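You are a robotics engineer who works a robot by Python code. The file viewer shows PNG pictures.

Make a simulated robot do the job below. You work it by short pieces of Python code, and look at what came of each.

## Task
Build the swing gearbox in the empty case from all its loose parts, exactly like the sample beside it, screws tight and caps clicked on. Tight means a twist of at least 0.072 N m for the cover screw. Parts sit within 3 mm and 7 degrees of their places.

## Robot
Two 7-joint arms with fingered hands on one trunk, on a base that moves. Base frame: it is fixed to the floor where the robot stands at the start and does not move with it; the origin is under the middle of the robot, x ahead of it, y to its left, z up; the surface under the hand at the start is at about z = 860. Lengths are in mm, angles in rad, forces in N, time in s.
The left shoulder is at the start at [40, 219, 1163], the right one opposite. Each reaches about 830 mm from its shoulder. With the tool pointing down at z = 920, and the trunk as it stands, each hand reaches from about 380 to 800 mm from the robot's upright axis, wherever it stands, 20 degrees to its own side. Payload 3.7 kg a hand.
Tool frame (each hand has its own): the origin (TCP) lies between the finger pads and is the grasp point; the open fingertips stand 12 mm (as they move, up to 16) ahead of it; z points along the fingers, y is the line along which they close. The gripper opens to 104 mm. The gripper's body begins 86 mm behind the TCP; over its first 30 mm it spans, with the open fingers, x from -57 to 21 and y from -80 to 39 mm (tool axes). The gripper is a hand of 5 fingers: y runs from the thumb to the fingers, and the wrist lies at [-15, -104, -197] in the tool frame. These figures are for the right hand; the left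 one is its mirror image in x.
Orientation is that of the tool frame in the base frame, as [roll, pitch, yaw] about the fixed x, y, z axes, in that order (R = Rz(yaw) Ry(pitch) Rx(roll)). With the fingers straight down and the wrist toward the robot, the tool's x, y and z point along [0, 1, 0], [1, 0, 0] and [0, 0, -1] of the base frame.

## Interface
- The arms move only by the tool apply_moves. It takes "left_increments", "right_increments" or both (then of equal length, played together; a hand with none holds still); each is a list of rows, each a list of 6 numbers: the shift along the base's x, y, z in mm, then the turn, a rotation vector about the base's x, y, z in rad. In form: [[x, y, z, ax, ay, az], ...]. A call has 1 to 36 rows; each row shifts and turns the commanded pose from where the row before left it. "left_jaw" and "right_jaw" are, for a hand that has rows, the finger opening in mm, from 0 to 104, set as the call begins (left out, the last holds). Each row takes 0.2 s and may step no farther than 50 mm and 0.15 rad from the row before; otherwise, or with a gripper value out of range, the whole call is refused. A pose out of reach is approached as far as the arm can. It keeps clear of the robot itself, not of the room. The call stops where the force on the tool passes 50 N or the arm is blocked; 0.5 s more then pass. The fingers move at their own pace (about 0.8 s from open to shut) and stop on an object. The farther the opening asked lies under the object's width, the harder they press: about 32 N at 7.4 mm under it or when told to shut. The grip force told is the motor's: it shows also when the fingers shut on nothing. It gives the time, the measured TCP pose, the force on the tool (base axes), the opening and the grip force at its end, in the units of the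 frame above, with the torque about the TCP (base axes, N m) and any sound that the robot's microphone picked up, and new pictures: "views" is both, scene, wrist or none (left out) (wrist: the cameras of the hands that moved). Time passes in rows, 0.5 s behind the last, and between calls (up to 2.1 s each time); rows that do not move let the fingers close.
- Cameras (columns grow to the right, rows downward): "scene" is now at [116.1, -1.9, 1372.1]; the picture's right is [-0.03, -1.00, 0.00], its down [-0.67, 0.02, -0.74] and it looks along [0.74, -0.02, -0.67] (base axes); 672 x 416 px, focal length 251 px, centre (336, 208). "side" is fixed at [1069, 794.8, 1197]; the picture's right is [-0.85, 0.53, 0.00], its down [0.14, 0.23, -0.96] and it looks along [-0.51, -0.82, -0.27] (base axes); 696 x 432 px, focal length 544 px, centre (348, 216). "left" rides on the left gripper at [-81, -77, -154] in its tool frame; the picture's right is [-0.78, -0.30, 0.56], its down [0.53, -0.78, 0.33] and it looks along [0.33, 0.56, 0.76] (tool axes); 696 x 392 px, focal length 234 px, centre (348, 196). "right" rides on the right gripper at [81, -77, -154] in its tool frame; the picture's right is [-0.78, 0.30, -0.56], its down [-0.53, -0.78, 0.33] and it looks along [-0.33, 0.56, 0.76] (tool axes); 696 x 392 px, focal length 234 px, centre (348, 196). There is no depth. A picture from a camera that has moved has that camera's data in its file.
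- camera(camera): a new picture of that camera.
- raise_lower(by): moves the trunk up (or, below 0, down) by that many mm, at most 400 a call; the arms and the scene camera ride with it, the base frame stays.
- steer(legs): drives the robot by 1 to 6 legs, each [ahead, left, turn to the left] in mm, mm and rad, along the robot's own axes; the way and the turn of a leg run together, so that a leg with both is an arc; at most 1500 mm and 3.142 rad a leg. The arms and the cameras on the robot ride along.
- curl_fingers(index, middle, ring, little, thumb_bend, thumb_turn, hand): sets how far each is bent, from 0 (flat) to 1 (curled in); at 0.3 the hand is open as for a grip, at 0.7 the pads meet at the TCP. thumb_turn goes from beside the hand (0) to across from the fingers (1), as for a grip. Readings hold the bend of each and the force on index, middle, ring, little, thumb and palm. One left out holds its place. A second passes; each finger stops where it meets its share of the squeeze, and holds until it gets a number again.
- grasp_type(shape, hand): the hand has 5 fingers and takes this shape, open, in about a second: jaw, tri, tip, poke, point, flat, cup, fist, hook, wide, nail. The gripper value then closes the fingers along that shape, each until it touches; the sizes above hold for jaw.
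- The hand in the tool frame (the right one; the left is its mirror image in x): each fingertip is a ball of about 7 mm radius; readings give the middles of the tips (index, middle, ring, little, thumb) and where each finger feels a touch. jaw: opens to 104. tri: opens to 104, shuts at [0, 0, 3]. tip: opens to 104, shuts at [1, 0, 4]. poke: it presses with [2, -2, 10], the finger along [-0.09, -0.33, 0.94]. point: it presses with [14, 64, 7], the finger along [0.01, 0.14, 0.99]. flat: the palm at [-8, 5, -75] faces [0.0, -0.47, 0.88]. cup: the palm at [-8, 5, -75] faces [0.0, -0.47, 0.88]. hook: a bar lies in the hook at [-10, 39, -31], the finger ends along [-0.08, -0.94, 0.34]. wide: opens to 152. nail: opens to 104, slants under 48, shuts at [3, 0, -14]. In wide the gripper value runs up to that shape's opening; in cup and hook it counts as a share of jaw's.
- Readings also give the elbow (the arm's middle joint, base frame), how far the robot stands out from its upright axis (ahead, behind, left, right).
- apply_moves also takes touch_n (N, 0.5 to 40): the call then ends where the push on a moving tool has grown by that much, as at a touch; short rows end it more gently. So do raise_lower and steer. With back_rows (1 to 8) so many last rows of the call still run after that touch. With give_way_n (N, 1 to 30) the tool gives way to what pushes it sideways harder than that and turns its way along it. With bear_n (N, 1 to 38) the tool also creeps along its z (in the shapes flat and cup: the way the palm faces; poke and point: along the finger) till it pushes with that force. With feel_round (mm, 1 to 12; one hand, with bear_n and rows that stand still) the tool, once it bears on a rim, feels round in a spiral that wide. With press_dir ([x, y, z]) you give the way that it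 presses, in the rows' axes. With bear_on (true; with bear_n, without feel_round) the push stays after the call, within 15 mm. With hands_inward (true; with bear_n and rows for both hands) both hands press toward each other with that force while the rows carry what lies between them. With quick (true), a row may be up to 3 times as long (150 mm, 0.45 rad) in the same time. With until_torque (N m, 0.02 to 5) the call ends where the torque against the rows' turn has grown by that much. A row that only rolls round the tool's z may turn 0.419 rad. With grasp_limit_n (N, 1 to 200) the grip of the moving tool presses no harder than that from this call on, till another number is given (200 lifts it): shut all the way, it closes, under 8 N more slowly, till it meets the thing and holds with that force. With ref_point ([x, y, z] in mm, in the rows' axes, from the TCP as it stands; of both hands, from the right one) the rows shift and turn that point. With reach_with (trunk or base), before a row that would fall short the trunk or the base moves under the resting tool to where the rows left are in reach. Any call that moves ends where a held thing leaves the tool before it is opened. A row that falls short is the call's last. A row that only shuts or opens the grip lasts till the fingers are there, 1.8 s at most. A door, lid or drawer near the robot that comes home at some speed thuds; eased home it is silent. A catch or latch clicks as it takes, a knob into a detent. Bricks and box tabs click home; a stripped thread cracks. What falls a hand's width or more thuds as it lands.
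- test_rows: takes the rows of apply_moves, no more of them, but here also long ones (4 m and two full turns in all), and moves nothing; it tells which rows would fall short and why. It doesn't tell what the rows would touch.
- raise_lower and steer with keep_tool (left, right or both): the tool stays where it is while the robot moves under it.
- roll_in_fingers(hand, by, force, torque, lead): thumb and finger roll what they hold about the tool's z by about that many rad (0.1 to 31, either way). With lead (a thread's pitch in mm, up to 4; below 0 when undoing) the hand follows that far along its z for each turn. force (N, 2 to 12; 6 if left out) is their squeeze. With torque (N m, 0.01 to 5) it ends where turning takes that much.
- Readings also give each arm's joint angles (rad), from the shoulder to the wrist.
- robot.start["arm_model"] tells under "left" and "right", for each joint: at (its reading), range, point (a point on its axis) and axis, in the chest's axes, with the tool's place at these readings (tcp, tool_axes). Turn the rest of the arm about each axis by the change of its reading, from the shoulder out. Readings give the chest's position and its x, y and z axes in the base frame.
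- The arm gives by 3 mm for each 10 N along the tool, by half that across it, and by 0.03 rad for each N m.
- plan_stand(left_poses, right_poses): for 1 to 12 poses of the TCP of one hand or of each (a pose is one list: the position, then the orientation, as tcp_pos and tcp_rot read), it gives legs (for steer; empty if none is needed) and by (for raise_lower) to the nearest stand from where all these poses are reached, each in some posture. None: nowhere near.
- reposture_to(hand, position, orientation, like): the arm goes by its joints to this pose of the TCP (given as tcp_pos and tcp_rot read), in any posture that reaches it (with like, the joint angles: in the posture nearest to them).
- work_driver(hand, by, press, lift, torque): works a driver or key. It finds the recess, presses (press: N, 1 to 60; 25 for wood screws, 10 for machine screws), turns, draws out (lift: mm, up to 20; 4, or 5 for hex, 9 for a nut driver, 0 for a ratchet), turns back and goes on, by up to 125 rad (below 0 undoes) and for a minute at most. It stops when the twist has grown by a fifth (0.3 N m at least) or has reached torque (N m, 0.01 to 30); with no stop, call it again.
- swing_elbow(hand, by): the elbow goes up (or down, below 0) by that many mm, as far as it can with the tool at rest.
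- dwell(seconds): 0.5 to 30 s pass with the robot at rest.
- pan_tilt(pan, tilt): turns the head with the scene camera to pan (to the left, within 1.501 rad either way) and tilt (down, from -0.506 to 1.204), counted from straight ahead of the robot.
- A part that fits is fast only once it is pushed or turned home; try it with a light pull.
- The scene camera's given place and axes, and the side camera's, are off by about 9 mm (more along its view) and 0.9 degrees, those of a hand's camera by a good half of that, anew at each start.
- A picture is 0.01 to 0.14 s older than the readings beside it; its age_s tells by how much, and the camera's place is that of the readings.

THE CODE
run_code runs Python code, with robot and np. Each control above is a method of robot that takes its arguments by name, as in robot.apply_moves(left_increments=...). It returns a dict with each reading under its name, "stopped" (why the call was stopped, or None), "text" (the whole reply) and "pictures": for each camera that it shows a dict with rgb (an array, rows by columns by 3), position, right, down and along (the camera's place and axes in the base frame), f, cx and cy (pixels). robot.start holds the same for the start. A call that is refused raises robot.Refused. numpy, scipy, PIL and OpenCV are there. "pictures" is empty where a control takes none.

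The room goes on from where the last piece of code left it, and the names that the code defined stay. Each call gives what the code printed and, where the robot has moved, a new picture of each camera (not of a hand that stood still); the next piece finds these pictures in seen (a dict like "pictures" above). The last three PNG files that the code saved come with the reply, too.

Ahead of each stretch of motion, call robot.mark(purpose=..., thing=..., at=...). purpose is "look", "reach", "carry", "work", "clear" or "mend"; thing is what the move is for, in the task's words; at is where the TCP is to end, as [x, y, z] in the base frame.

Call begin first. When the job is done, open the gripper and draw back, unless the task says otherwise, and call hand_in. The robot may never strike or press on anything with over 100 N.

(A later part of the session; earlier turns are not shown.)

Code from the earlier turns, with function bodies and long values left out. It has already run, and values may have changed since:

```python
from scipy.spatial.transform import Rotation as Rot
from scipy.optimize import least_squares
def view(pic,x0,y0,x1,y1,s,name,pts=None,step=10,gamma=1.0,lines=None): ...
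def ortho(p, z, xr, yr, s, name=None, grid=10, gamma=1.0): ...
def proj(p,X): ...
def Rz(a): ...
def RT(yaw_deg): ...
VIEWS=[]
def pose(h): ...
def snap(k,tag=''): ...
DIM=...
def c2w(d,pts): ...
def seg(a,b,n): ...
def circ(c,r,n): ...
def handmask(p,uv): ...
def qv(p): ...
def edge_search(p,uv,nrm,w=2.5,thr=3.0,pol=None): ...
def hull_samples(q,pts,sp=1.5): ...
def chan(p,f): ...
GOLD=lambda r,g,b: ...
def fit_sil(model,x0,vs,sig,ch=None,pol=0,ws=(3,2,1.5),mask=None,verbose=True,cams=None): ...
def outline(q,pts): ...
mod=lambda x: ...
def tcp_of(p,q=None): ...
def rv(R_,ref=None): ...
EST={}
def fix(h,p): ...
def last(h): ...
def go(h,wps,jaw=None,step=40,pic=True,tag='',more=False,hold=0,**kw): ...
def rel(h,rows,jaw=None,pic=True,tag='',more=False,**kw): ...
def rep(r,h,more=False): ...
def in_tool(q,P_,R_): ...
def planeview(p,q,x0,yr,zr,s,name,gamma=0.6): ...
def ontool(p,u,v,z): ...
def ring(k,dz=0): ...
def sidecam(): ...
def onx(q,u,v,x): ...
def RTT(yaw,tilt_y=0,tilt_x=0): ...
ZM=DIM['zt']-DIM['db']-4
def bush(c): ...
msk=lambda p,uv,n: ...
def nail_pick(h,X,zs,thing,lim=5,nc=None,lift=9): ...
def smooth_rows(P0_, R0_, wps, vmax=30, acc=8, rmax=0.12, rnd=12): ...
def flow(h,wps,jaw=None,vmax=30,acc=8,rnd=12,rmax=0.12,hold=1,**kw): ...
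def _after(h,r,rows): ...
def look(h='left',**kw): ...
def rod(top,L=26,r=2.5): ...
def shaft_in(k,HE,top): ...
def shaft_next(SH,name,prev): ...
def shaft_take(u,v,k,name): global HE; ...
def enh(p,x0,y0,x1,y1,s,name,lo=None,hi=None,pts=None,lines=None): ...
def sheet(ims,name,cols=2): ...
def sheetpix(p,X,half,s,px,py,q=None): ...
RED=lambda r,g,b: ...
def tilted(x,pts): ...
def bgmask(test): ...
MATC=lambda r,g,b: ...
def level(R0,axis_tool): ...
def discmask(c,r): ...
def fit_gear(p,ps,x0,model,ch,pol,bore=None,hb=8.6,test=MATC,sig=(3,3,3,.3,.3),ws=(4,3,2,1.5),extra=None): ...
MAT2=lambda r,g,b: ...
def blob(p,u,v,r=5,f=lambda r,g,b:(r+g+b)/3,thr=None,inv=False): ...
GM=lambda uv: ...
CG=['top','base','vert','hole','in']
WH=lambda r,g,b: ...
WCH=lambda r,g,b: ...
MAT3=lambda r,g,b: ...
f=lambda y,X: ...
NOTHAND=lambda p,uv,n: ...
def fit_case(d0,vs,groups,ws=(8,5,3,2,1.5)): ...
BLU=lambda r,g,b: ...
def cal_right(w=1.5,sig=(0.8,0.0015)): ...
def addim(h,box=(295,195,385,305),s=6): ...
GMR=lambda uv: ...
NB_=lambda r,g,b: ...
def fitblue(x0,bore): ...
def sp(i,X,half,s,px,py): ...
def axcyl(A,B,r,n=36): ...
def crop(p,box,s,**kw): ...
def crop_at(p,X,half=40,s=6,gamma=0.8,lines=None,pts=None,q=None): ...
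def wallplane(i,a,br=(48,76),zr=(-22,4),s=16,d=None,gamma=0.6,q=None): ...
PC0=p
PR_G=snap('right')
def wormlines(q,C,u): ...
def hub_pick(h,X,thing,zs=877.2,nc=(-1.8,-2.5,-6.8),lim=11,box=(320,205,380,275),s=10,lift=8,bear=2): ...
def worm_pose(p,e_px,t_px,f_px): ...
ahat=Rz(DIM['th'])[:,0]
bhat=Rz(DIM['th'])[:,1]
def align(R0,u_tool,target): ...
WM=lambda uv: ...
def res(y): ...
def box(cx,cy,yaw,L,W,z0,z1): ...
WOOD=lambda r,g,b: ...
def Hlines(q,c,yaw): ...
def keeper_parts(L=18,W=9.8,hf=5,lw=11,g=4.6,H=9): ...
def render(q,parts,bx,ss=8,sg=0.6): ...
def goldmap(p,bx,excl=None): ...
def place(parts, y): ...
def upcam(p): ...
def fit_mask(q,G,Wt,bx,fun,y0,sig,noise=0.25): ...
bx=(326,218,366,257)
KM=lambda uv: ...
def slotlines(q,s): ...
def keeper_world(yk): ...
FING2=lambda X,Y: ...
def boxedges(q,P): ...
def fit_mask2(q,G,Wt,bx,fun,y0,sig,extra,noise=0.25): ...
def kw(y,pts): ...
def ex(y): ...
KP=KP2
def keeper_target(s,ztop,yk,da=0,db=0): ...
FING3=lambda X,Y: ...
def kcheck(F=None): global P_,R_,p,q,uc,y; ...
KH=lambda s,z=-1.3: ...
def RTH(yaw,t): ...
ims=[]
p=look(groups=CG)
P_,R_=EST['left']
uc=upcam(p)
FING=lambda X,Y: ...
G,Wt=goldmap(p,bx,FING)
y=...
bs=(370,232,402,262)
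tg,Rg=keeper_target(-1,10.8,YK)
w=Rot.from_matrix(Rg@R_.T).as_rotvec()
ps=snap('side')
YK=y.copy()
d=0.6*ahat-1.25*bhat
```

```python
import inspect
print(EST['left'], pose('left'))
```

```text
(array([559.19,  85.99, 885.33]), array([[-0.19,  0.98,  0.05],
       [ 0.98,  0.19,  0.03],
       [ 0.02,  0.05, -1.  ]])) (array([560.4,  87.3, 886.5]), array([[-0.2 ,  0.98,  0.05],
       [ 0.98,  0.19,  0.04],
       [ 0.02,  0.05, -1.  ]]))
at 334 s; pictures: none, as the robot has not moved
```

```python
robot.mark(purpose='clear',thing='keeper',at=[559,86,910])
r=rel('left',[[0,0,0.3],[0,0,0.7],[0,0,1],[0,0,4],[0,0,9],[0,0,10]],jaw=20,grasp_limit_n=20,tag='keeper released')
p=look(groups=CG)
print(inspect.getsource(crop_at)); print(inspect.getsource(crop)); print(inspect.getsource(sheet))
ims=[crop_at(p,c2w(DIM,[-35,61,-3]),30,14,lines=KH(-1)), crop_at(p,c2w(DIM,[-35,61,-3]),30,14)]
sheet(ims,'a.png',2)
```

```text
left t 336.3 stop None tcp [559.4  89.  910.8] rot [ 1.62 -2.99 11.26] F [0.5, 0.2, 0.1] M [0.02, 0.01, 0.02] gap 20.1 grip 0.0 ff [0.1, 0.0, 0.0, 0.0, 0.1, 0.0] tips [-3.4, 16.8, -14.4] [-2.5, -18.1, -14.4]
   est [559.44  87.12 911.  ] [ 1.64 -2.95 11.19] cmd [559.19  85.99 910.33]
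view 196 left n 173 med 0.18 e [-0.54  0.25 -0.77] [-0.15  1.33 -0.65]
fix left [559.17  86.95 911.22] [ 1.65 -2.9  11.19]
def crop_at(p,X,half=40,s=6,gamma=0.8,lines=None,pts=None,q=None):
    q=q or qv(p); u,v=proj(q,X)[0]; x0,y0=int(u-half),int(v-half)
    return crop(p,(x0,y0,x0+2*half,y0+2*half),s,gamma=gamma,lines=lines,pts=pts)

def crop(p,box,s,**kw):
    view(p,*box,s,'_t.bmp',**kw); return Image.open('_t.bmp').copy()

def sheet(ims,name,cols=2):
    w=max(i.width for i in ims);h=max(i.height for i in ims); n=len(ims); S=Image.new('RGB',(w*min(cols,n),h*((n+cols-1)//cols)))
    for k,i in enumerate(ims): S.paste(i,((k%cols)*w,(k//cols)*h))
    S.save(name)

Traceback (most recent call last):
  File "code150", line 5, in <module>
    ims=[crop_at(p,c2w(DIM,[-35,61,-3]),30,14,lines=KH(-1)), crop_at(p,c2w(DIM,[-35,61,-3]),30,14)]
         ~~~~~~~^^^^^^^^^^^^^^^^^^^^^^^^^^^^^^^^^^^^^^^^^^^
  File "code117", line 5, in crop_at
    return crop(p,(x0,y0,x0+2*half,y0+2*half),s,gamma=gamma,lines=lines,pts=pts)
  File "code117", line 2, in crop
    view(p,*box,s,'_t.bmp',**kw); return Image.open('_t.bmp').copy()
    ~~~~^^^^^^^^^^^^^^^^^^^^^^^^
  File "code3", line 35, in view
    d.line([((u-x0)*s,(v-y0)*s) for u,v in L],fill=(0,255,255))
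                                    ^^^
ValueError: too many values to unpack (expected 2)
at 336 s; pictures: scene, left, side
```

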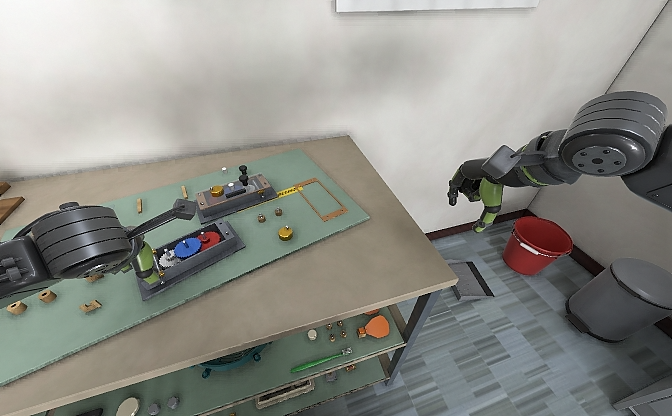

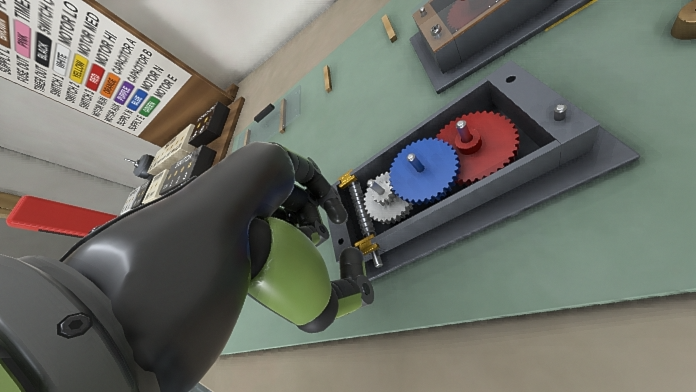

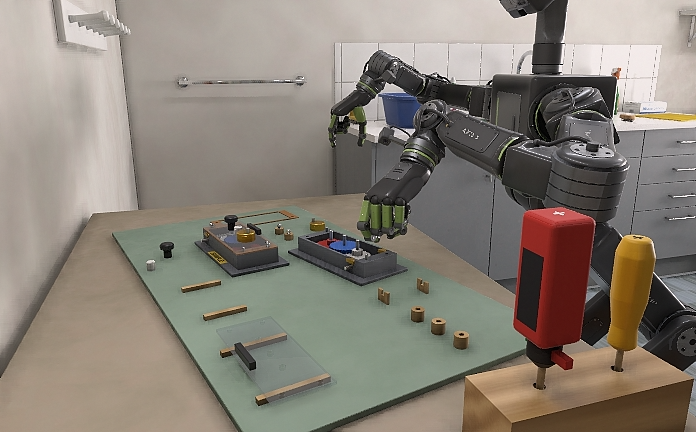

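```python
q=qv(p)
L=[proj(q,X) for X in KH(-1)]
L2=[proj(q,X) for X in KH(1)]
ims=[crop_at(p,c2w(DIM,[-35,61,-3]),25,14,lines=L), crop_at(p,c2w(DIM,[-35,61,-3]),25,14),crop_at(p,c2w(DIM,[35,61,-3]),25,14,lines=L2), crop_at(p,c2w(DIM,[35,61,-3]),25,14)]
sheet(ims,'a.png',2)
```

```text
at 336 s; pictures: a.png
```

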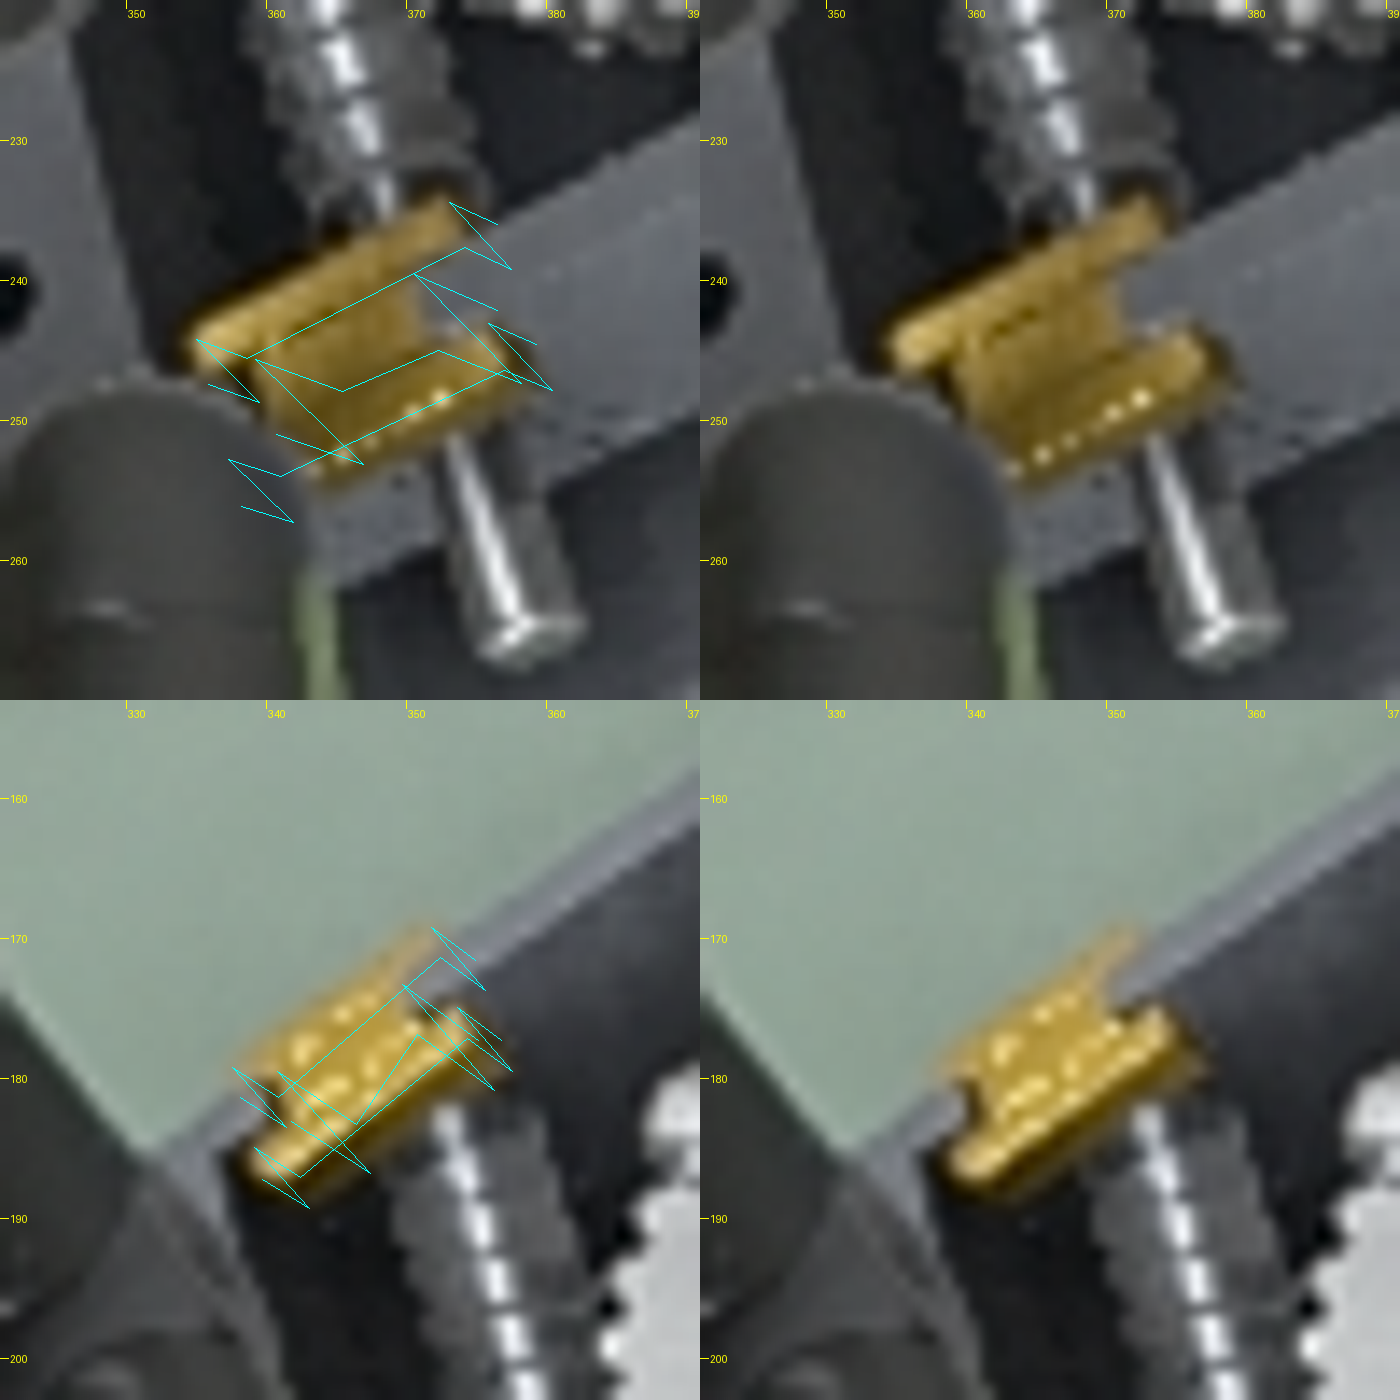

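```python
print(type(VIEWS), len(VIEWS))
def V(i):
    if isinstance(VIEWS,dict): return VIEWS[i]
    return [v for v in VIEWS if v['id']==i][0]
print(PC0['id'],PC0['cam'],PR_G['id'],PR_G['cam'])
G0=np.array([635,-313,871.5])
c=[]
for p_ in (VIEWS.values() if isinstance(VIEWS,dict) else VIEWS):
    try:
        q=qv(p_)
    except Exception as e:
        q=p_
    d=G0-q['position']; z=d@q['along']
    if z<=0: continue
    u,v=proj(q,G0)[0]; H,W=p_['rgb'].shape[:2]
    if 0<u<W and 0<v<H: c.append((round(np.linalg.norm(d)/p_['f'],2),p_['id'],p_['cam'],round(u),round(v),round(np.degrees(np.arcsin(-d[2]/np.linalg.norm(d))))))
print(sorted(c)[:25])
ims=[ortho(qv(p_),871.7,(525,745),(-375,-255),5) for p_ in (PC0,PR_G)]
sheet(ims,'a.png',2)
```

```text
<class 'list'> 197
155 left 156 right
[(np.float64(1.39), 155, 'left', 412, 134, 50), (np.float64(1.76), 65, 'left', 307, 66, 24), (np.float64(1.76), 66, 'left', 304, 63, 24), (np.float64(1.77), 67, 'left', 307, 67, 24), (np.float64(1.88), 51, 'left', 293, 52, 20), (np.float64(1.88), 53, 'left', 288, 50, 19), (np.float64(1.88), 55, 'left', 290, 50, 19), (np.float64(1.88), 61, 'left', 292, 51, 20), (np.float64(1.88), 73, 'left', 290, 52, 20), (np.float64(1.89), 54, 'left', 293, 54, 20), (np.float64(1.89), 60, 'left', 295, 54, 20), (np.float64(1.9), 63, 'left', 300, 53, 22), (np.float64(1.9), 72, 'left', 295, 53, 20), (np.float64(1.9), 75, 'left', 300, 52, 22), (np.float64(1.9), 76, 'left', 299, 52, 22), (np.float64(1.91), 64, 'left', 299, 54, 22), (np.float64(1.92), 62, 'left', 305, 60, 23), (np.float64(1.92), 74, 'left', 306, 58, 23), (np.float64(2.0), 156, 'right', 247, 38, 37), (np.float64(2.04), 77, 'left', 297, 44, 21), (np.float64(2.04), 78, 'left', 295, 42, 20), (np.float64(2.08), 79, 'left', 305, 54, 23), (np.float64(2.18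), 166, 'left', 373, 11, 26), (np.float64(2.19), 138, 'right', 353, 270, 54), (np.float64(2.19), 162, 'left', 312, 46, 23)]
at 336 s; pictures: a.png
```

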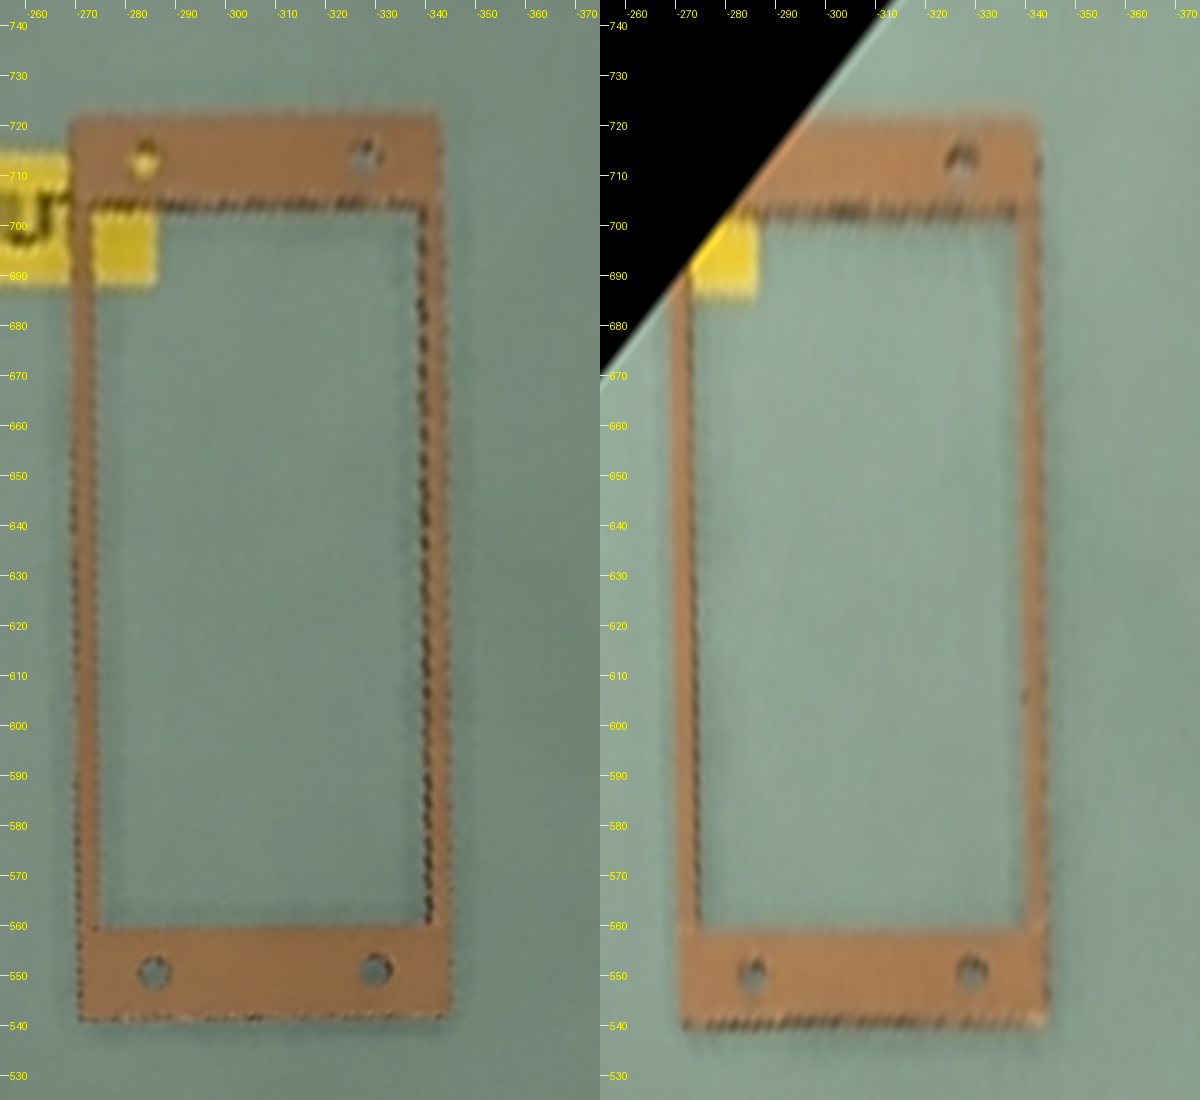

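```python
rows=smooth_rows(*EST['left'],[(np.array([556,60,932.]),RT(8)),(np.array([548,-220,925.]),RTH(2,5)),(np.array([551,-305,885.]),RTH(0.75,6))],36,9,0.12,25)
print(len(rows)); print(robot.test_rows(left_increments=rows)['text'])
```

```text
15
every row is in reach
left fingertips at the last pose, as now bent (base frame): [[566.0, -307.0, 900.0], [542.0, -296.0, 930.0], [537.0, -279.0, 939.0], [535.0, -267.0, 945.0], [531.0, -306.0, 897.0]]
at 336 s; pictures: scene, side
```

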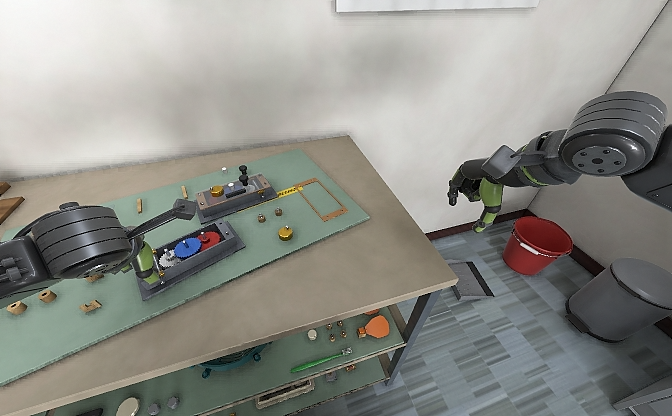

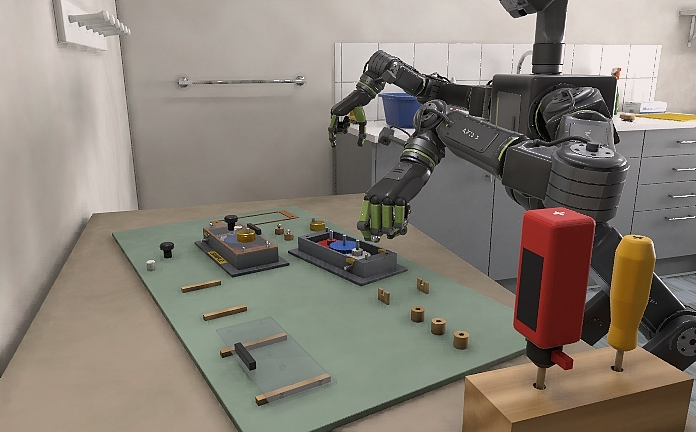

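```python
Rg=RTH(0.75,6); NCg=np.array([-3,-1.3,-6.8])
Pg=np.array([550.9,-308,ZM+15])-Rg@NCg; print(Pg)
robot.mark(purpose='reach',thing='gasket',at=Pg.round().tolist())
r=flow('left',[(np.array([556,60,932.]),RT(8)),(np.array([549,-225,925.]),RTH(2,5)),(Pg,Rg)],jaw=28,vmax=36,acc=9,rnd=25,tag='gasket hover')
p=last('left'); PG0=p
ortho(qv(p),871.9,(525,745),(-375,-255),5,'a.png'); view(p,280,150,480,330,5,'b.png')
```

```text
[ 552.86 -304.97  878.74]
rows 16
left t 340.5 stop None tcp [ 552.8 -305.6  878.2] rot [ 0.1  -6.05  0.75] F [0.1, 0.1, 0.4] M [0.01, 0.0, -0.04] gap 27.6 grip 0.0 ff [0.0, 0.1, 0.0, 0.0, 0.1, 0.1] tips [-2.3, 21.2, -12.0] [-1.8, -21.8, -15.1]
   est [ 552.8  -305.33  878.32] [ 0.09 -6.04  0.76] cmd [ 552.86 -304.97  878.74]
at 341 s; pictures: scene, left, side, a.png, b.png
```

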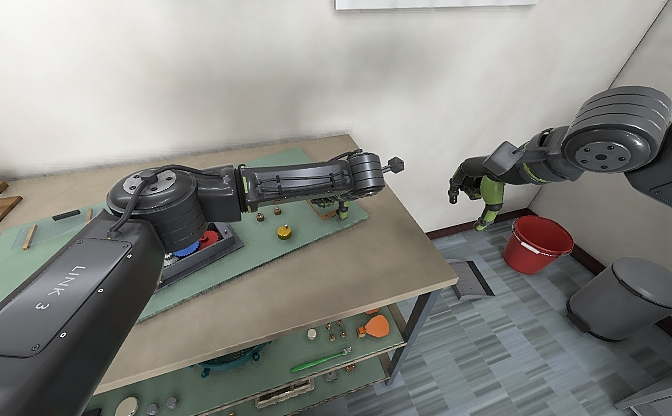

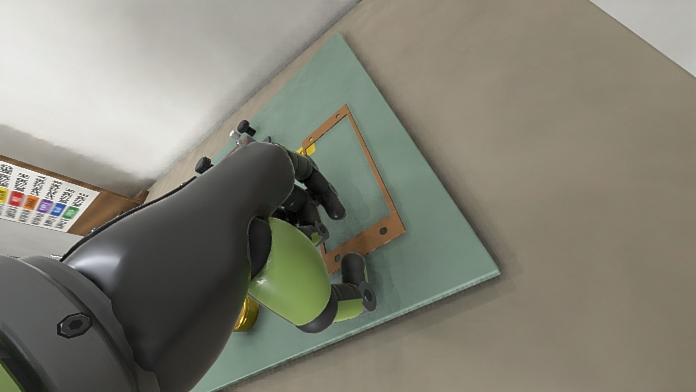

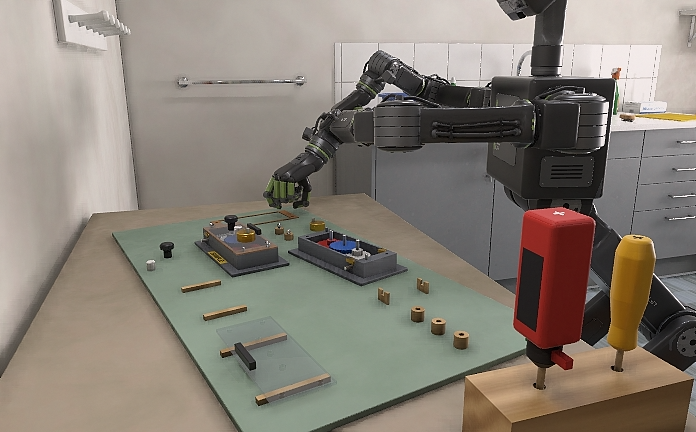

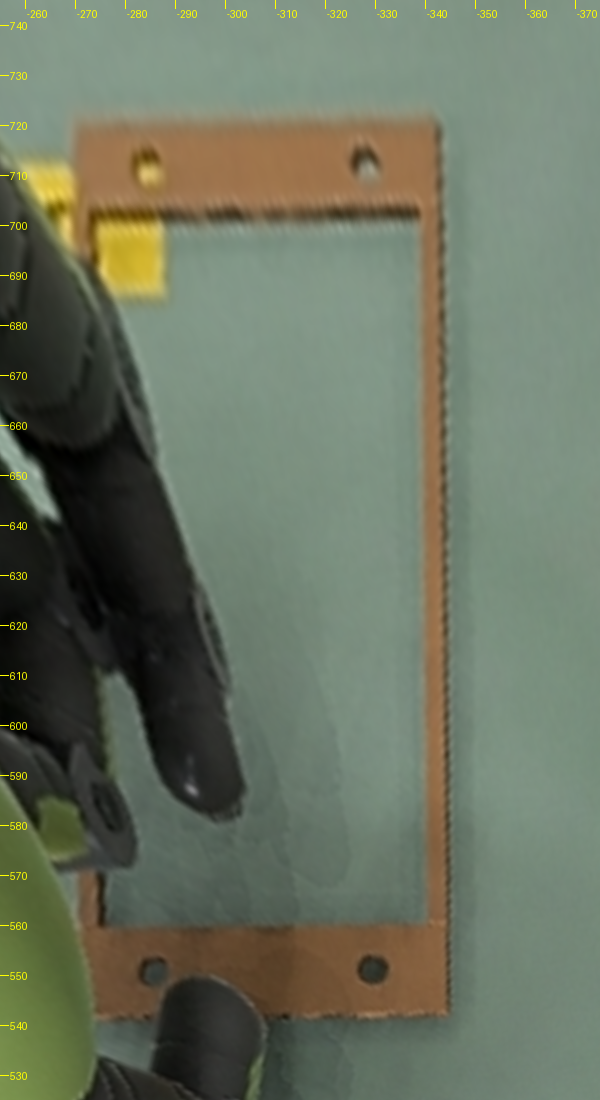

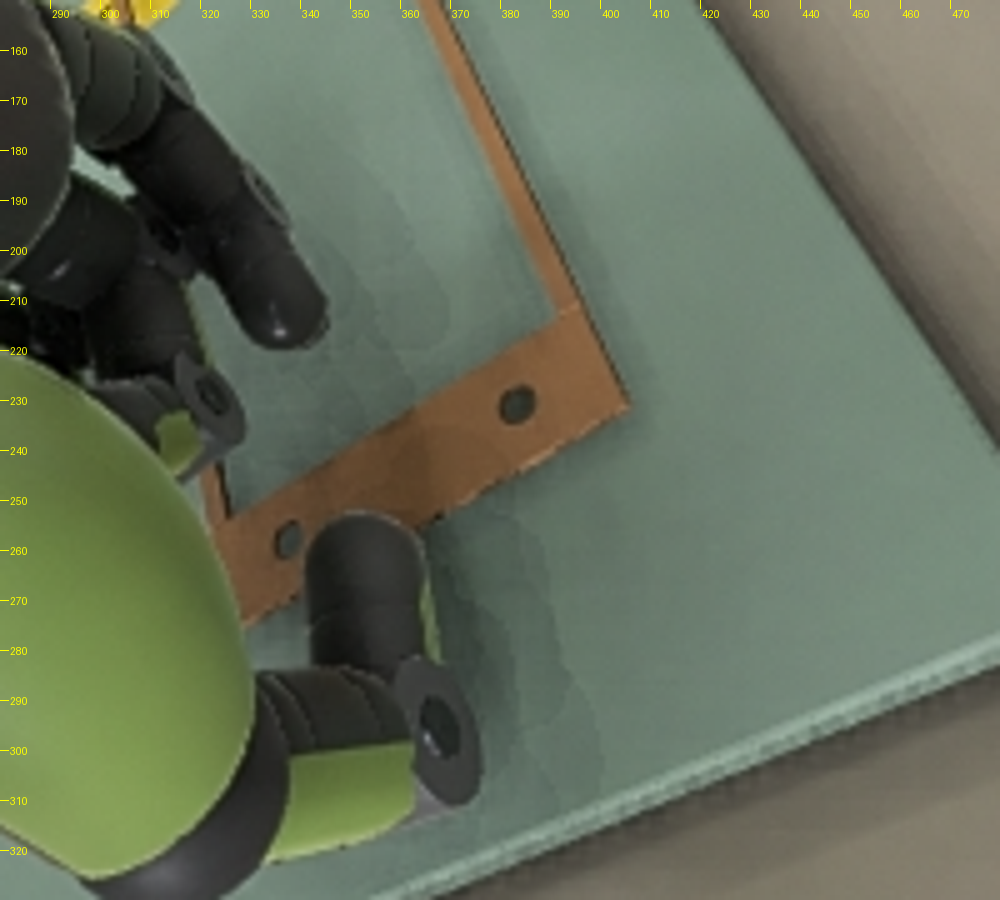

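```python
print([k for k in PG0 if k!='rgb'])
for v in VIEWS:
    if v['cam']=='left' and 'st' in v:
        s=v['st']; t=np.array(s['left_fingertips'])
        if t[0][2]<-5: print(v['id'],v.get('tag'),s['left_finger_gap'],t[0],t[4],s['left_finger forces'][0],s['left_finger forces'][4],np.round(s['left_tcp_pos'],1), s['left_contact_force'][2])
```

```text
['position', 'right', 'down', 'along', 'f', 'cx', 'cy', 'age_s', 'cam', 'tag', 'id', 'tcp', 'Rt', 'tips']
at 341 s; pictures: none, as the robot has not moved
```

```python
T=[]
for v in VIEWS:
    if v['cam']=='left' and v['tips'][0][2]<-5:
        t=v['tips']; print(v['id'],v['tag'],round(t[0][1]-t[4][1]-14,1),t[0],t[4],v['tcp'][2].round(1),rv(v['Rt']))
```

```text
pped 25.0 [ -3.   18.9 -13.2] [ -2.3 -20.1 -15.4] 880.7 [  1.98  -1.89 -78.07]
48 nail down 25.0 [ -3.   18.9 -13.2] [ -2.3 -20.1 -15.4] 863.0 [  2.06  -1.79 -78.07]
49 nail shut 7.2 [ -3.1   8.9 -13.3] [ -2.  -12.3 -14.7] 862.6 [  1.98  -1.89 -77.96]
50 nail lift 7.0 [ -4.2   8.7 -12.5] [ -2.  -12.3 -14.7] 871.1 [  1.98  -1.89 -77.96]
51 over ring2 7.0 [ -4.2   8.7 -12.5] [ -2.  -12.3 -14.7] 879.8 [  1.89  -1.75 -83.86]
53 on ring2 7.6 [ -4.2   7.9 -14.3] [ -2.  -13.7 -15.3] 873.6 [  1.89  -1.75 -83.86]
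54 ring2 released 22.1 [ -3.   17.5 -13.4] [ -1.6 -18.6 -15. ] 883.7 [  1.89  -1.75 -83.86]
55 press ring2 -3.9 [ -4.6   2.7 -15. ] [ -3.   -7.4 -15.8] 874.4 [  1.86  -2.06 -83.92]
56 nail over b2 25.2 [ -2.1  19.2 -13.6] [ -2. -20. -16.] 879.9 [  2.3   -0.17 -30.34]
57 nail down 25.5 [ -3.2  19.5 -14.4] [ -2. -20. -16.] 862.9 [  2.31  -0.35 -30.35]
58 nail shut 7.6 [ -3.4   8.6 -13.5] [ -2.6 -13.  -15.3] 862.7 [  2.34  -0.24 -30.34]
59 nail lift 9.1 [ -4.2  10.1 -13.1] [ -2.6 -13.  -15.3] 871.4 [  2.37  -0.13 -30.34]
60 over ring2 b2 9.1 [ -4.2  10.1 -13.1] [ -2.6 -13.  -15.3] 882.8 [  2.06  -2.31 -83.69]
61 stack b2 9.1 [ -4.2  10.1 -13.1] [ -2.6 -13.  -15.3] 877.8 [  2.06  -2.31 -83.69]
68 nail over b1 24.5 [ -2.4  19.  -14.5] [ -2.6 -19.5 -14.4] 880.5 [  2.46  -0.44 -29.94]
69 nail down 24.5 [ -2.4  19.  -14.5] [ -2.1 -19.5 -15. ] 862.3 [  2.46  -0.44 -29.94]
70 nail shut 9.4 [ -3.8  10.5 -14.2] [ -2.7 -12.9 -15.3] 862.5 [  2.46  -0.44 -29.94]
71 nail lift 8.1 [ -2.5   8.5 -12.9] [ -3.3 -13.6 -15.7] 869.7 [  2.45  -0.7  -30.18]
72 over ring2 b1 8.9 [ -2.5   8.5 -12.9] [ -2.3 -14.4 -15.6] 883.8 [  1.9   -2.01 -83.92]
73 stack b1 8.9 [ -2.5   8.5 -12.9] [ -2.3 -14.4 -15.6] 876.2 [  1.99  -1.92 -83.91]
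80 nail over s3 18.5 [ -2.8  16.1 -13.8] [ -1.9 -16.4 -15.6] 907.8 [ 0.11 -0.15 -0.22]
81 at s3 18.5 [ -2.8  16.1 -13.8] [ -1.9 -16.4 -15.6] 893.2 [ 0.11 -0.15 -0.22]
82 shut s3 3.8 [ -3.9   5.7 -14.1] [ -3.  -12.1 -15.4] 892.7 [ 0.11 -0.15 -0.22]
84 s3 up 3.8 [ -3.9   5.7 -14.1] [ -3.  -12.1 -15.4] 917.4 [ 0.11 -0.03 -0.22]
86 shaft over ring3 3.8 [ -3.9   5.7 -14.1] [ -3.  -12.1 -15.4] 912.4 [ 0.06 -0.09  0.18]
88 shaft in 2.4 [ -3.9   5.7 -14.1] [ -3.5 -10.7 -15.9] 897.5 [ 0.06 -0.09  0.18]
90 shaft released 18.7 [ -3.   16.1 -14.4] [ -3.4 -16.6 -14.8] 923.7 [ 0.06 -0.09  0.07]
91 nail over shaft 18.7 [ -3.   16.1 -14.4] [ -3.4 -16.6 -14.8] 907.0 [ 0.06 -0.09  0.18]
92 at shaft 18.7 [ -3.   16.1 -14.4] [ -3.4 -16.6 -14.8] 894.1 [ 0.   -0.09  0.07]
93 shut shaft 4.0 [ -3.5   6.1 -14.8] [ -2.3 -11.9 -15.5] 894.5 [ 0.   -0.09  0.18]
94 shaft over ring 3.3 [ -3.5   6.1 -14.8] [ -2.5 -11.2 -15.5] 911.7 [-0.12 -0.43 -0.16]
96 shaft in 3.3 [ -3.5   6.1 -14.8] [ -2.5 -11.2 -15.5] 898.9 [-0.12 -0.43 -0.16]
98 shaft released 20.1 [ -2.8  17.1 -13.5] [ -2.2 -17.  -15.4] 924.7 [-0.12 -0.43 -0.16]
99 nail over shaft 20.1 [ -2.8  17.1 -13.5] [ -2.2 -17.  -15.4] 908.0 [-0.34  0.09 -0.1 ]
100 at shaft 20.1 [ -2.8  17.1 -13.5] [ -2.2 -17.  -15.4] 892.8 [-0.34  0.03 -0.1 ]
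101 shut shaft 2.0 [ -3.9   5.1 -13. ] [ -3.  -10.9 -14.6] 892.8 [-0.34  0.03 -0.1 ]
102 shaft over ring 2.0 [ -3.9   5.1 -13. ] [ -2.3 -10.9 -14.7] 911.6 [0.34 0.15 0.24]
104 shaft in 2.1 [ -3.9   5.1 -13. ] [ -3.6 -11.  -15.5] 897.7 [0.34 0.15 0.24]
106 shaft released 27.5 [ -1.7  20.1 -12.7] [ -2.3 -21.4 -14.5] 922.7 [0.34 0.15 0.24]
107 nail over red 27.5 [ -1.7  20.1 -12.7] [ -2.3 -21.4 -14.5] 888.7 [-0.23 -0.03  0.24]
108 nail down 26.8 [ -2.3  19.4 -13.5] [ -2.3 -21.4 -14.5] 869.2 [-0.11 -0.09 -0.33]
109 nail shut 12.1 [ -4.6   8.8 -15. ] [ -2.5 -17.3 -14.8] 870.0 [-0.12 -0.21 -0.33]
110 nail lift 13.8 [ -4.6   8.8 -15. ] [ -1.3 -19.  -14.7] 880.9 [-0.11 -0.09 -0.33]
112 red over shaft 2.4 [ -3.3   4.9 -13.1] [ -2.9 -11.5 -14.3] 933.6 [-0.17 -1.47 -0.04]
114 nail over red 27.3 [ -2.4  20.8 -12.7] [ -2.7 -20.5 -14.9] 885.5 [-0.06 -0.15 -0.05]
115 nail down 27.3 [ -2.4  20.8 -12.7] [ -2.7 -20.5 -14.9] 871.0 [-0.06 -0.15 -0.05]
116 nail shut 10.0 [ -3.8  10.6 -13.1] [ -3.1 -13.4 -15. ] 870.9 [-0.06 -0.26 -0.05]
117 nail lift 10.0 [ -3.8  10.6 -13.1] [ -3.1 -13.4 -15. ] 876.4 [-0.06 -0.03 -0.05]
119 red over shaft 11.7 [ -2.4  11.2 -12.9] [ -4.  -14.5 -15. ] 921.5 [ 1.67 -4.1   0.12]
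121 red on shaft 11.6 [ -2.4  11.2 -12.9] [ -3.3 -14.4 -15.5] 901.0 [ 1.67 -4.1   0.12]
123 red released 30.5 [ -1.9  21.9 -13.5] [ -2.8 -22.6 -15.7] 926.9 [ 1.67 -3.98  0.13]
124 nail over white 30.5 [ -1.9  21.9 -13.5] [ -2.8 -22.6 -15.7] 884.9 [ 0.03  0.21 15.14]
125 nail down 30.5 [ -1.9  21.9 -13.5] [ -2.8 -22.6 -15.7] 871.4 [ 0.03  0.21 15.14]
126 nail shut 15.5 [ -3.6  12.9 -13.4] [ -2.3 -16.6 -14.7] 871.8 [ 0.03  0.21 15.14]
127 nail lift 13.4 [ -3.6  12.9 -13.4] [ -2.7 -14.5 -14.9] 878.0 [ 0.03  0.21 15.14]
129 white over shaft 12.0 [ -2.5  11.5 -13.4] [ -2.7 -14.5 -14.9] 925.0 [ 0.36 -1.8   4.88]
131 white on shaft 12.6 [ -2.5  11.5 -13.4] [ -1.3 -15.1 -14.8] 898.6 [-3.58  0.51  4.97]
133 white released 28.0 [ -2.   21.  -14.1] [ -2.7 -21.  -15.3] 975.1 [ 0.29 -0.02  5.  ]
139  28.0 [ -2.   21.  -14.1] [ -2.7 -21.  -15.3] 973.4 [ 0.1   0.07 32.67]
155  28.0 [ -2.   21.  -14.1] [ -2.7 -21.  -15.3] 974.1 [  0.35  -0.04 -24.91]
157 over worm 22.0 [ -2.6  17.  -12.7] [ -3.2 -19.  -14.9] 886.0 [  0.04  -0.05 -43.59]
158 nail down 22.4 [ -2.9  17.4 -14.5] [ -3.2 -19.  -14.9] 863.4 [  0.02  -0.11 -43.59]
159 nail shut 5.6 [ -4.8   7.3 -14. ] [ -3.3 -12.3 -16.1] 863.3 [  0.02  -0.11 -43.59]
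160 nail lift 5.6 [ -4.8   7.3 -14. ] [ -3.3 -12.3 -16.1] 873.0 [  0.02  -0.11 -43.59]
162 worm over slots 5.7 [ -4.8   7.3 -14. ] [ -4.4 -12.4 -16.3] 917.6 [ -4.87   4.18 -80.59]
164 worm lower 5.7 [ -4.8   7.3 -14. ] [ -4.4 -12.4 -16.3] 905.5 [-18.11 -13.38 -81.28]
166 worm released 20.7 [ -2.5  17.7 -13.5] [ -2.6 -17.  -15.4] 948.8 [  0.24   0.03 -65.08]
168 over keeper2 26.5 [ -2.1  19.8 -14.4] [ -2.2 -20.7 -14.5] 884.7 [ -0.2   -0.13 -82.95]
169 nail down 26.5 [ -2.1  19.8 -14.4] [ -2.2 -20.7 -14.5] 863.8 [ -0.34  -0.   -83.52]
170 nail shut 14.2 [ -4.   12.8 -14.3] [ -1.9 -15.4 -14.9] 864.8 [ -0.2   -0.04 -83.53]
171 nail lift 14.2 [ -4.   12.8 -14.3] [ -1.9 -15.4 -14.9] 869.6 [ -0.25   0.   -83.53]
172 keeper set 12.0 [ -2.6  12.7 -13.7] [ -2.8 -13.3 -15.1] 866.3 [ -0.25   0.   -83.53]
173 over keeper2 across 27.3 [ -2.   20.  -14.8] [ -3.2 -21.3 -15.4] 889.6 [ 0.24 -0.07  8.15]
174 nail down 27.3 [ -2.   20.  -14.8] [ -3.2 -21.3 -15.4] 864.1 [0.23 0.04 7.98]
175 nail shut 5.1 [ -4.6   7.6 -13.8] [ -3.1 -11.5 -16.3] 862.3 [0.23 0.04 7.98]
176 nail lift 5.1 [ -4.6   7.6 -13.8] [ -3.1 -11.5 -16.3] 869.7 [ 0.24 -0.08  7.98]
177 keeper over slot 4.5 [ -4.1   6.1 -14.7] [ -4.8 -12.4 -13.6] 898.9 [ 2.31 -1.19 11.5 ]
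179 keeper levelled 6.2 [ -4.5   6.8 -12.6] [ -3.2 -13.4 -14. ] 901.3 [-7.89 23.4   5.83]
181 keeper in 6.2 [ -4.5   6.8 -12.6] [ -3.2 -13.4 -14. ] 896.8 [-13.38  21.61   5.31]
182 keeper in 6.4 [ -3.4   8.5 -12.4] [ -3.1 -11.9 -15.3] 897.3 [-15.85  21.18   4.83]
183 keeper centred 6.4 [ -3.4   8.5 -12.4] [ -3.1 -11.9 -15.3] 897.8 [-13.09  14.3    9.09]
184 keeper in 4.1 [ -3.4   6.2 -12.7] [ -3.1 -11.9 -15.3] 889.5 [-12.72  14.18   9.04]
185 keeper released 22.0 [ -2.4  17.8 -13.7] [ -1.8 -18.2 -15.7] 913.6 [-12.73  14.17   9.1 ]
186 over keeper1 22.0 [ -2.4  17.8 -13.7] [ -1.8 -18.2 -15.7] 885.6 [ -1.14  -6.03 -14.97]
188 nail down 20.3 [ -2.4  17.8 -13.7] [ -3.2 -16.5 -15.2] 863.4 [ -1.12  -5.91 -14.91]
189 nail shut 8.1 [ -3.9   8.9 -14.1] [ -2.7 -13.2 -16.7] 861.9 [ -1.21  -6.08 -15.08]
190 nail lift 8.1 [ -3.9   8.9 -14.1] [ -3.  -13.2 -15.3] 869.4 [ -1.21  -6.08 -15.08]
191 keeper over slot 8.1 [ -3.9   8.9 -14.1] [ -3.  -13.2 -15.3] 899.8 [ 5.63 -5.63 14.22]
193 keeper centred 8.1 [ -3.9   8.9 -14.1] [ -3.  -13.2 -15.3] 895.7 [ 1.73 -2.98 11.14]
195 keeper in 8.1 [ -3.9   8.9 -14.1] [ -3.  -13.2 -15.3] 886.5 [ 1.74 -2.98 11.26]
196 keeper released 20.9 [ -3.4  16.8 -14.4] [ -2.5 -18.1 -14.4] 910.8 [ 1.62 -2.99 11.26]
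197 gasket hover 29.0 [ -2.3  21.2 -12. ] [ -1.8 -21.8 -15.1] 878.2 [ 0.1  -6.05  0.75]
at 341 s; pictures: none, as the robot has not moved
```

```python
def gk_edges(t=1.5,hr=3.0):
    # gasket frame: x across (a), y along (b), z=0 top face
    E=[];G=[]
    def add(g,e,n): E.append(e+(np.array(n,float),)); G.extend([g]*len(e[0]))
    for s in (1,-1):
        e=seg([s*37,-88,0],[s*37,88,0],50); add('o',e,np.tile([s,0,0],(50,1)))
        e=seg([-35,s*90,0],[35,s*90,0],24); add('o',e,np.tile([0,s,0],(24,1)))
        e=seg([s*33,-70,0],[s*33,70,0],40); add('i',e,np.tile([-s,0,0],(40,1)))
        e=seg([-31,s*72,0],[31,s*72,0],20); add('i',e,np.tile([0,-s,0],(20,1)))
        for s2 in (1,-1):
            e=circ([22*s,81*s2,0],hr,10); add('h',e,-(e[0]-[22*s,81*s2,0])/hr)
    return np.vstack([e[0] for e in E]),np.vstack([e[1] for e in E]),np.vstack([e[2] for e in E]),np.array(G)
GKP,GKT,GKN,GKG=gk_edges()
ORG=lambda r,g,b:128+ (r-g)*2.0
def fit_gasket(views,C0,R0,sig=(3,3,3,.05,.05,.05),ws=(5,3,2,1.5),t=1.5,masks=None,cams=None,verbose=True):
    x=np.zeros(6); qs=cams or [qv(p) for p in views]; ims=[chan(p,ORG) for p in views]
    def place_(x): return C0+x[:3],Rot.from_rotvec(x[3:]).as_matrix()@R0
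    for w in ws:
        M=[]; C,R_=place_(x)
        for k,(p,q,im) in enumerate(zip(views,qs,ims)):
            cam=(q['position']-C)@R_; face=((cam-GKP)*GKN).sum(1)>0
            L=GKP-np.outer(face,[0,0,t*0.6]); W=L@R_.T+C; uv=proj(q,W); tg=proj(q,W+0.2*GKT@R_.T)-uv; tg/=np.linalg.norm(tg,axis=1)[:,None]
            n=np.c_[-tg[:,1],tg[:,0]]; o=proj(q,W+0.2*GKN@R_.T)-uv; n*=np.sign((n*o).sum(1))[:,None]
            off,ok,st=edge_search(im,uv,n,w,thr=6,pol=np.full(len(uv),-1))
            if p['cam'] in('left','right'): ok&=~handmask(p,uv)
            if masks is not None and masks[k] is not None: ok&=~masks[k](uv,L)
            M.append((L[ok],(uv+off[:,None]*n)[ok],n[ok]))
        def res(x):
            C,R_=place_(x); R2=[x/np.array(sig)]
            for q,(L,uv,n) in zip(qs,M):
                r=((proj(q,L@R_.T+C)-uv)*n).sum(1)/0.4; R2.append(np.sign(r)*np.sqrt(2*np.log1p(r**2/2/(w/1.5)**2))*(w/1.5))
            return np.concatenate(R2)
        o=least_squares(res,x,x_scale=[1,1,1,.005,.005,.005]); x=o.x
    C,R_=place_(x)
    if verbose: print('gasket',C,np.degrees(Rot.from_matrix(R_).as_euler('xyz')),'n',len(o.fun),'med',(np.median(np.abs(o.fun))*.4).round(2))
    return C,R_
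def gk_lines(q,C,R_):
    L=[np.array([[37,90,0],[37,-90,0],[-37,-90,0],[-37,90,0],[37,90,0.]]),np.array([[33,72,0],[33,-72,0],[-33,-72,0],[-33,72,0],[33,72,0.]])]
    for s in(1,-1):
        for s2 in(1,-1): c=circ([22*s,81*s2,0],3,16)[0]; L.append(np.vstack([c,c[:1]]))
    return [proj(q,l@R_.T+C) for l in L]
GC,GR=fit_gasket([PG0],np.array([631.5,-306.8,871.9]),Rz(np.radians(90.6)))
print('tab',GC+GR@[0,81,0])
GC2,GR2=fit_gasket([PG0],np.array([631.5,-306.8,871.9]),Rz(np.radians(90.6)),sig=(3,3,.3,.002,.002,.05))
print('tab',GC2+GR2@[0,81,0], 'tcp',tcp_of(PG0)[0],EST['left'][0])
view(PG0,280,90,440,290,6,'a.png',lines=gk_lines(qv(PG0),GC,GR))
```

```text
gasket [ 631.46 -306.84  872.09] [ 0.29  0.01 90.64] n 176 med 0.07
tab [ 550.47 -307.74  872.5 ]
gasket [ 631.83 -306.72  871.67] [ 0.13  0.01 90.6 ] n 176 med 0.07
tab [ 550.83 -307.57  871.85] tcp [ 552.7  -305.52  877.88] [ 552.8  -305.33  878.32]
at 341 s; pictures: a.png
```

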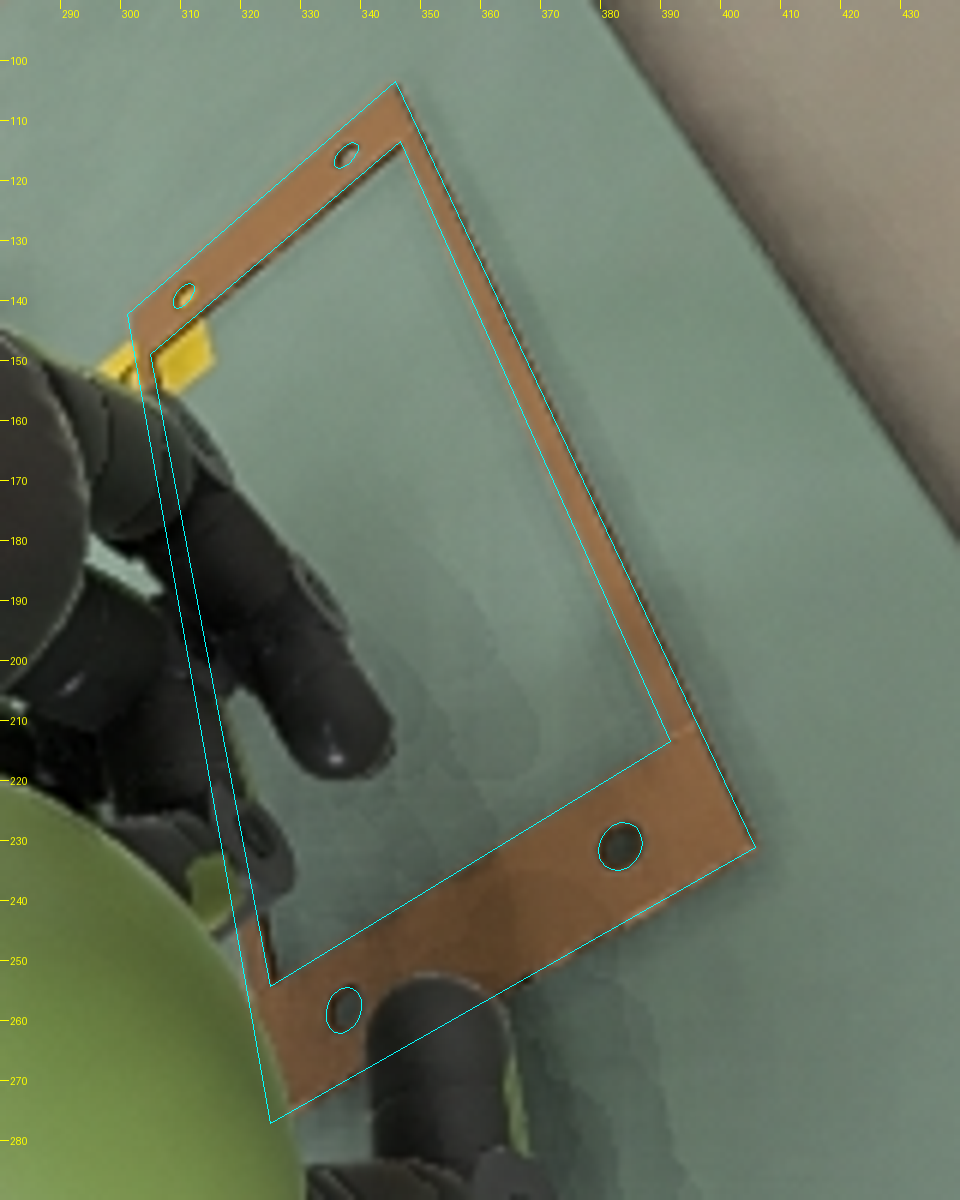

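```python
Rg=RTH(0.6,2.5); Pg=np.array([550.8,-307.6,ZM+0.4])-Rg@NCg; print(Pg)
robot.mark(purpose='reach',thing='gasket',at=Pg.round().tolist())
r=flow('left',[(Pg+[0,0,5],Rg),(Pg,Rg)],vmax=7,acc=3,rnd=2,rmax=0.05,tag='gasket nail down'); ims=[crop(last('left'),(310,190,420,300),7,gamma=0.7)]
r=rel('left',[[0,0,0]]*7,jaw=0,grasp_limit_n=7,bear_n=3,tag='gasket shut'); ims.append(crop(last('left'),(310,190,420,300),7,gamma=0.7))
sheet(ims,'a.png',2)
p=last('left'); C,R_=fit_gasket([p],GC,GR); view(p,280,90,440,290,6,'b.png',lines=gk_lines(qv(p),C,R_))
```

```text
[ 552.36 -304.58  864.03]
rows 5
left t 341.7 stop None tcp [ 552.8 -302.9  862.9] rot [-0.22 -2.5   0.65] F [0.4, -0.8, -0.3] M [0.01, 0.04, -0.01] gap 27.6 grip 0.0 ff [0.0, 0.0, 0.0, 0.1, 0.0, 0.1] tips [-2.3, 21.2, -12.0] [-1.8, -21.8, -15.1]
   est [ 552.48 -303.91  863.64] [-0.13 -2.5   0.67] cmd [ 552.36 -304.58  864.03]
left t 344.4 stop None tcp [ 553.1 -303.   862.7] rot [-0.33 -2.5   0.65] F [-0.9, 0.0, 2.8] M [-0.03, 0.03, -0.01] gap 12.5 grip 7.7 ff [7.2, 0.0, 0.0, 0.1, 7.6, 0.0] tips [-3.1, 13.0, -12.6] [-3.0, -14.9, -15.1]
  extra {'left_mean force': [-0.72, 0.11, 2.73], 'left_touch': [[1.6, 7.7, -7.3], None, None, None, [1.1, -9.9, -6.7]], 'right_mean force': [0.13, 0.06, 0.18]}
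   est [ 552.71 -303.7   863.35] [-0.23 -2.51  0.7 ] cmd [ 552.48 -303.91  863.64]
gasket [ 632.5  -305.14  872.19] [ 0.22 -0.02 91.91] n 172 med 0.08
at 344 s; pictures: scene, left, side, a.png, b.png
```

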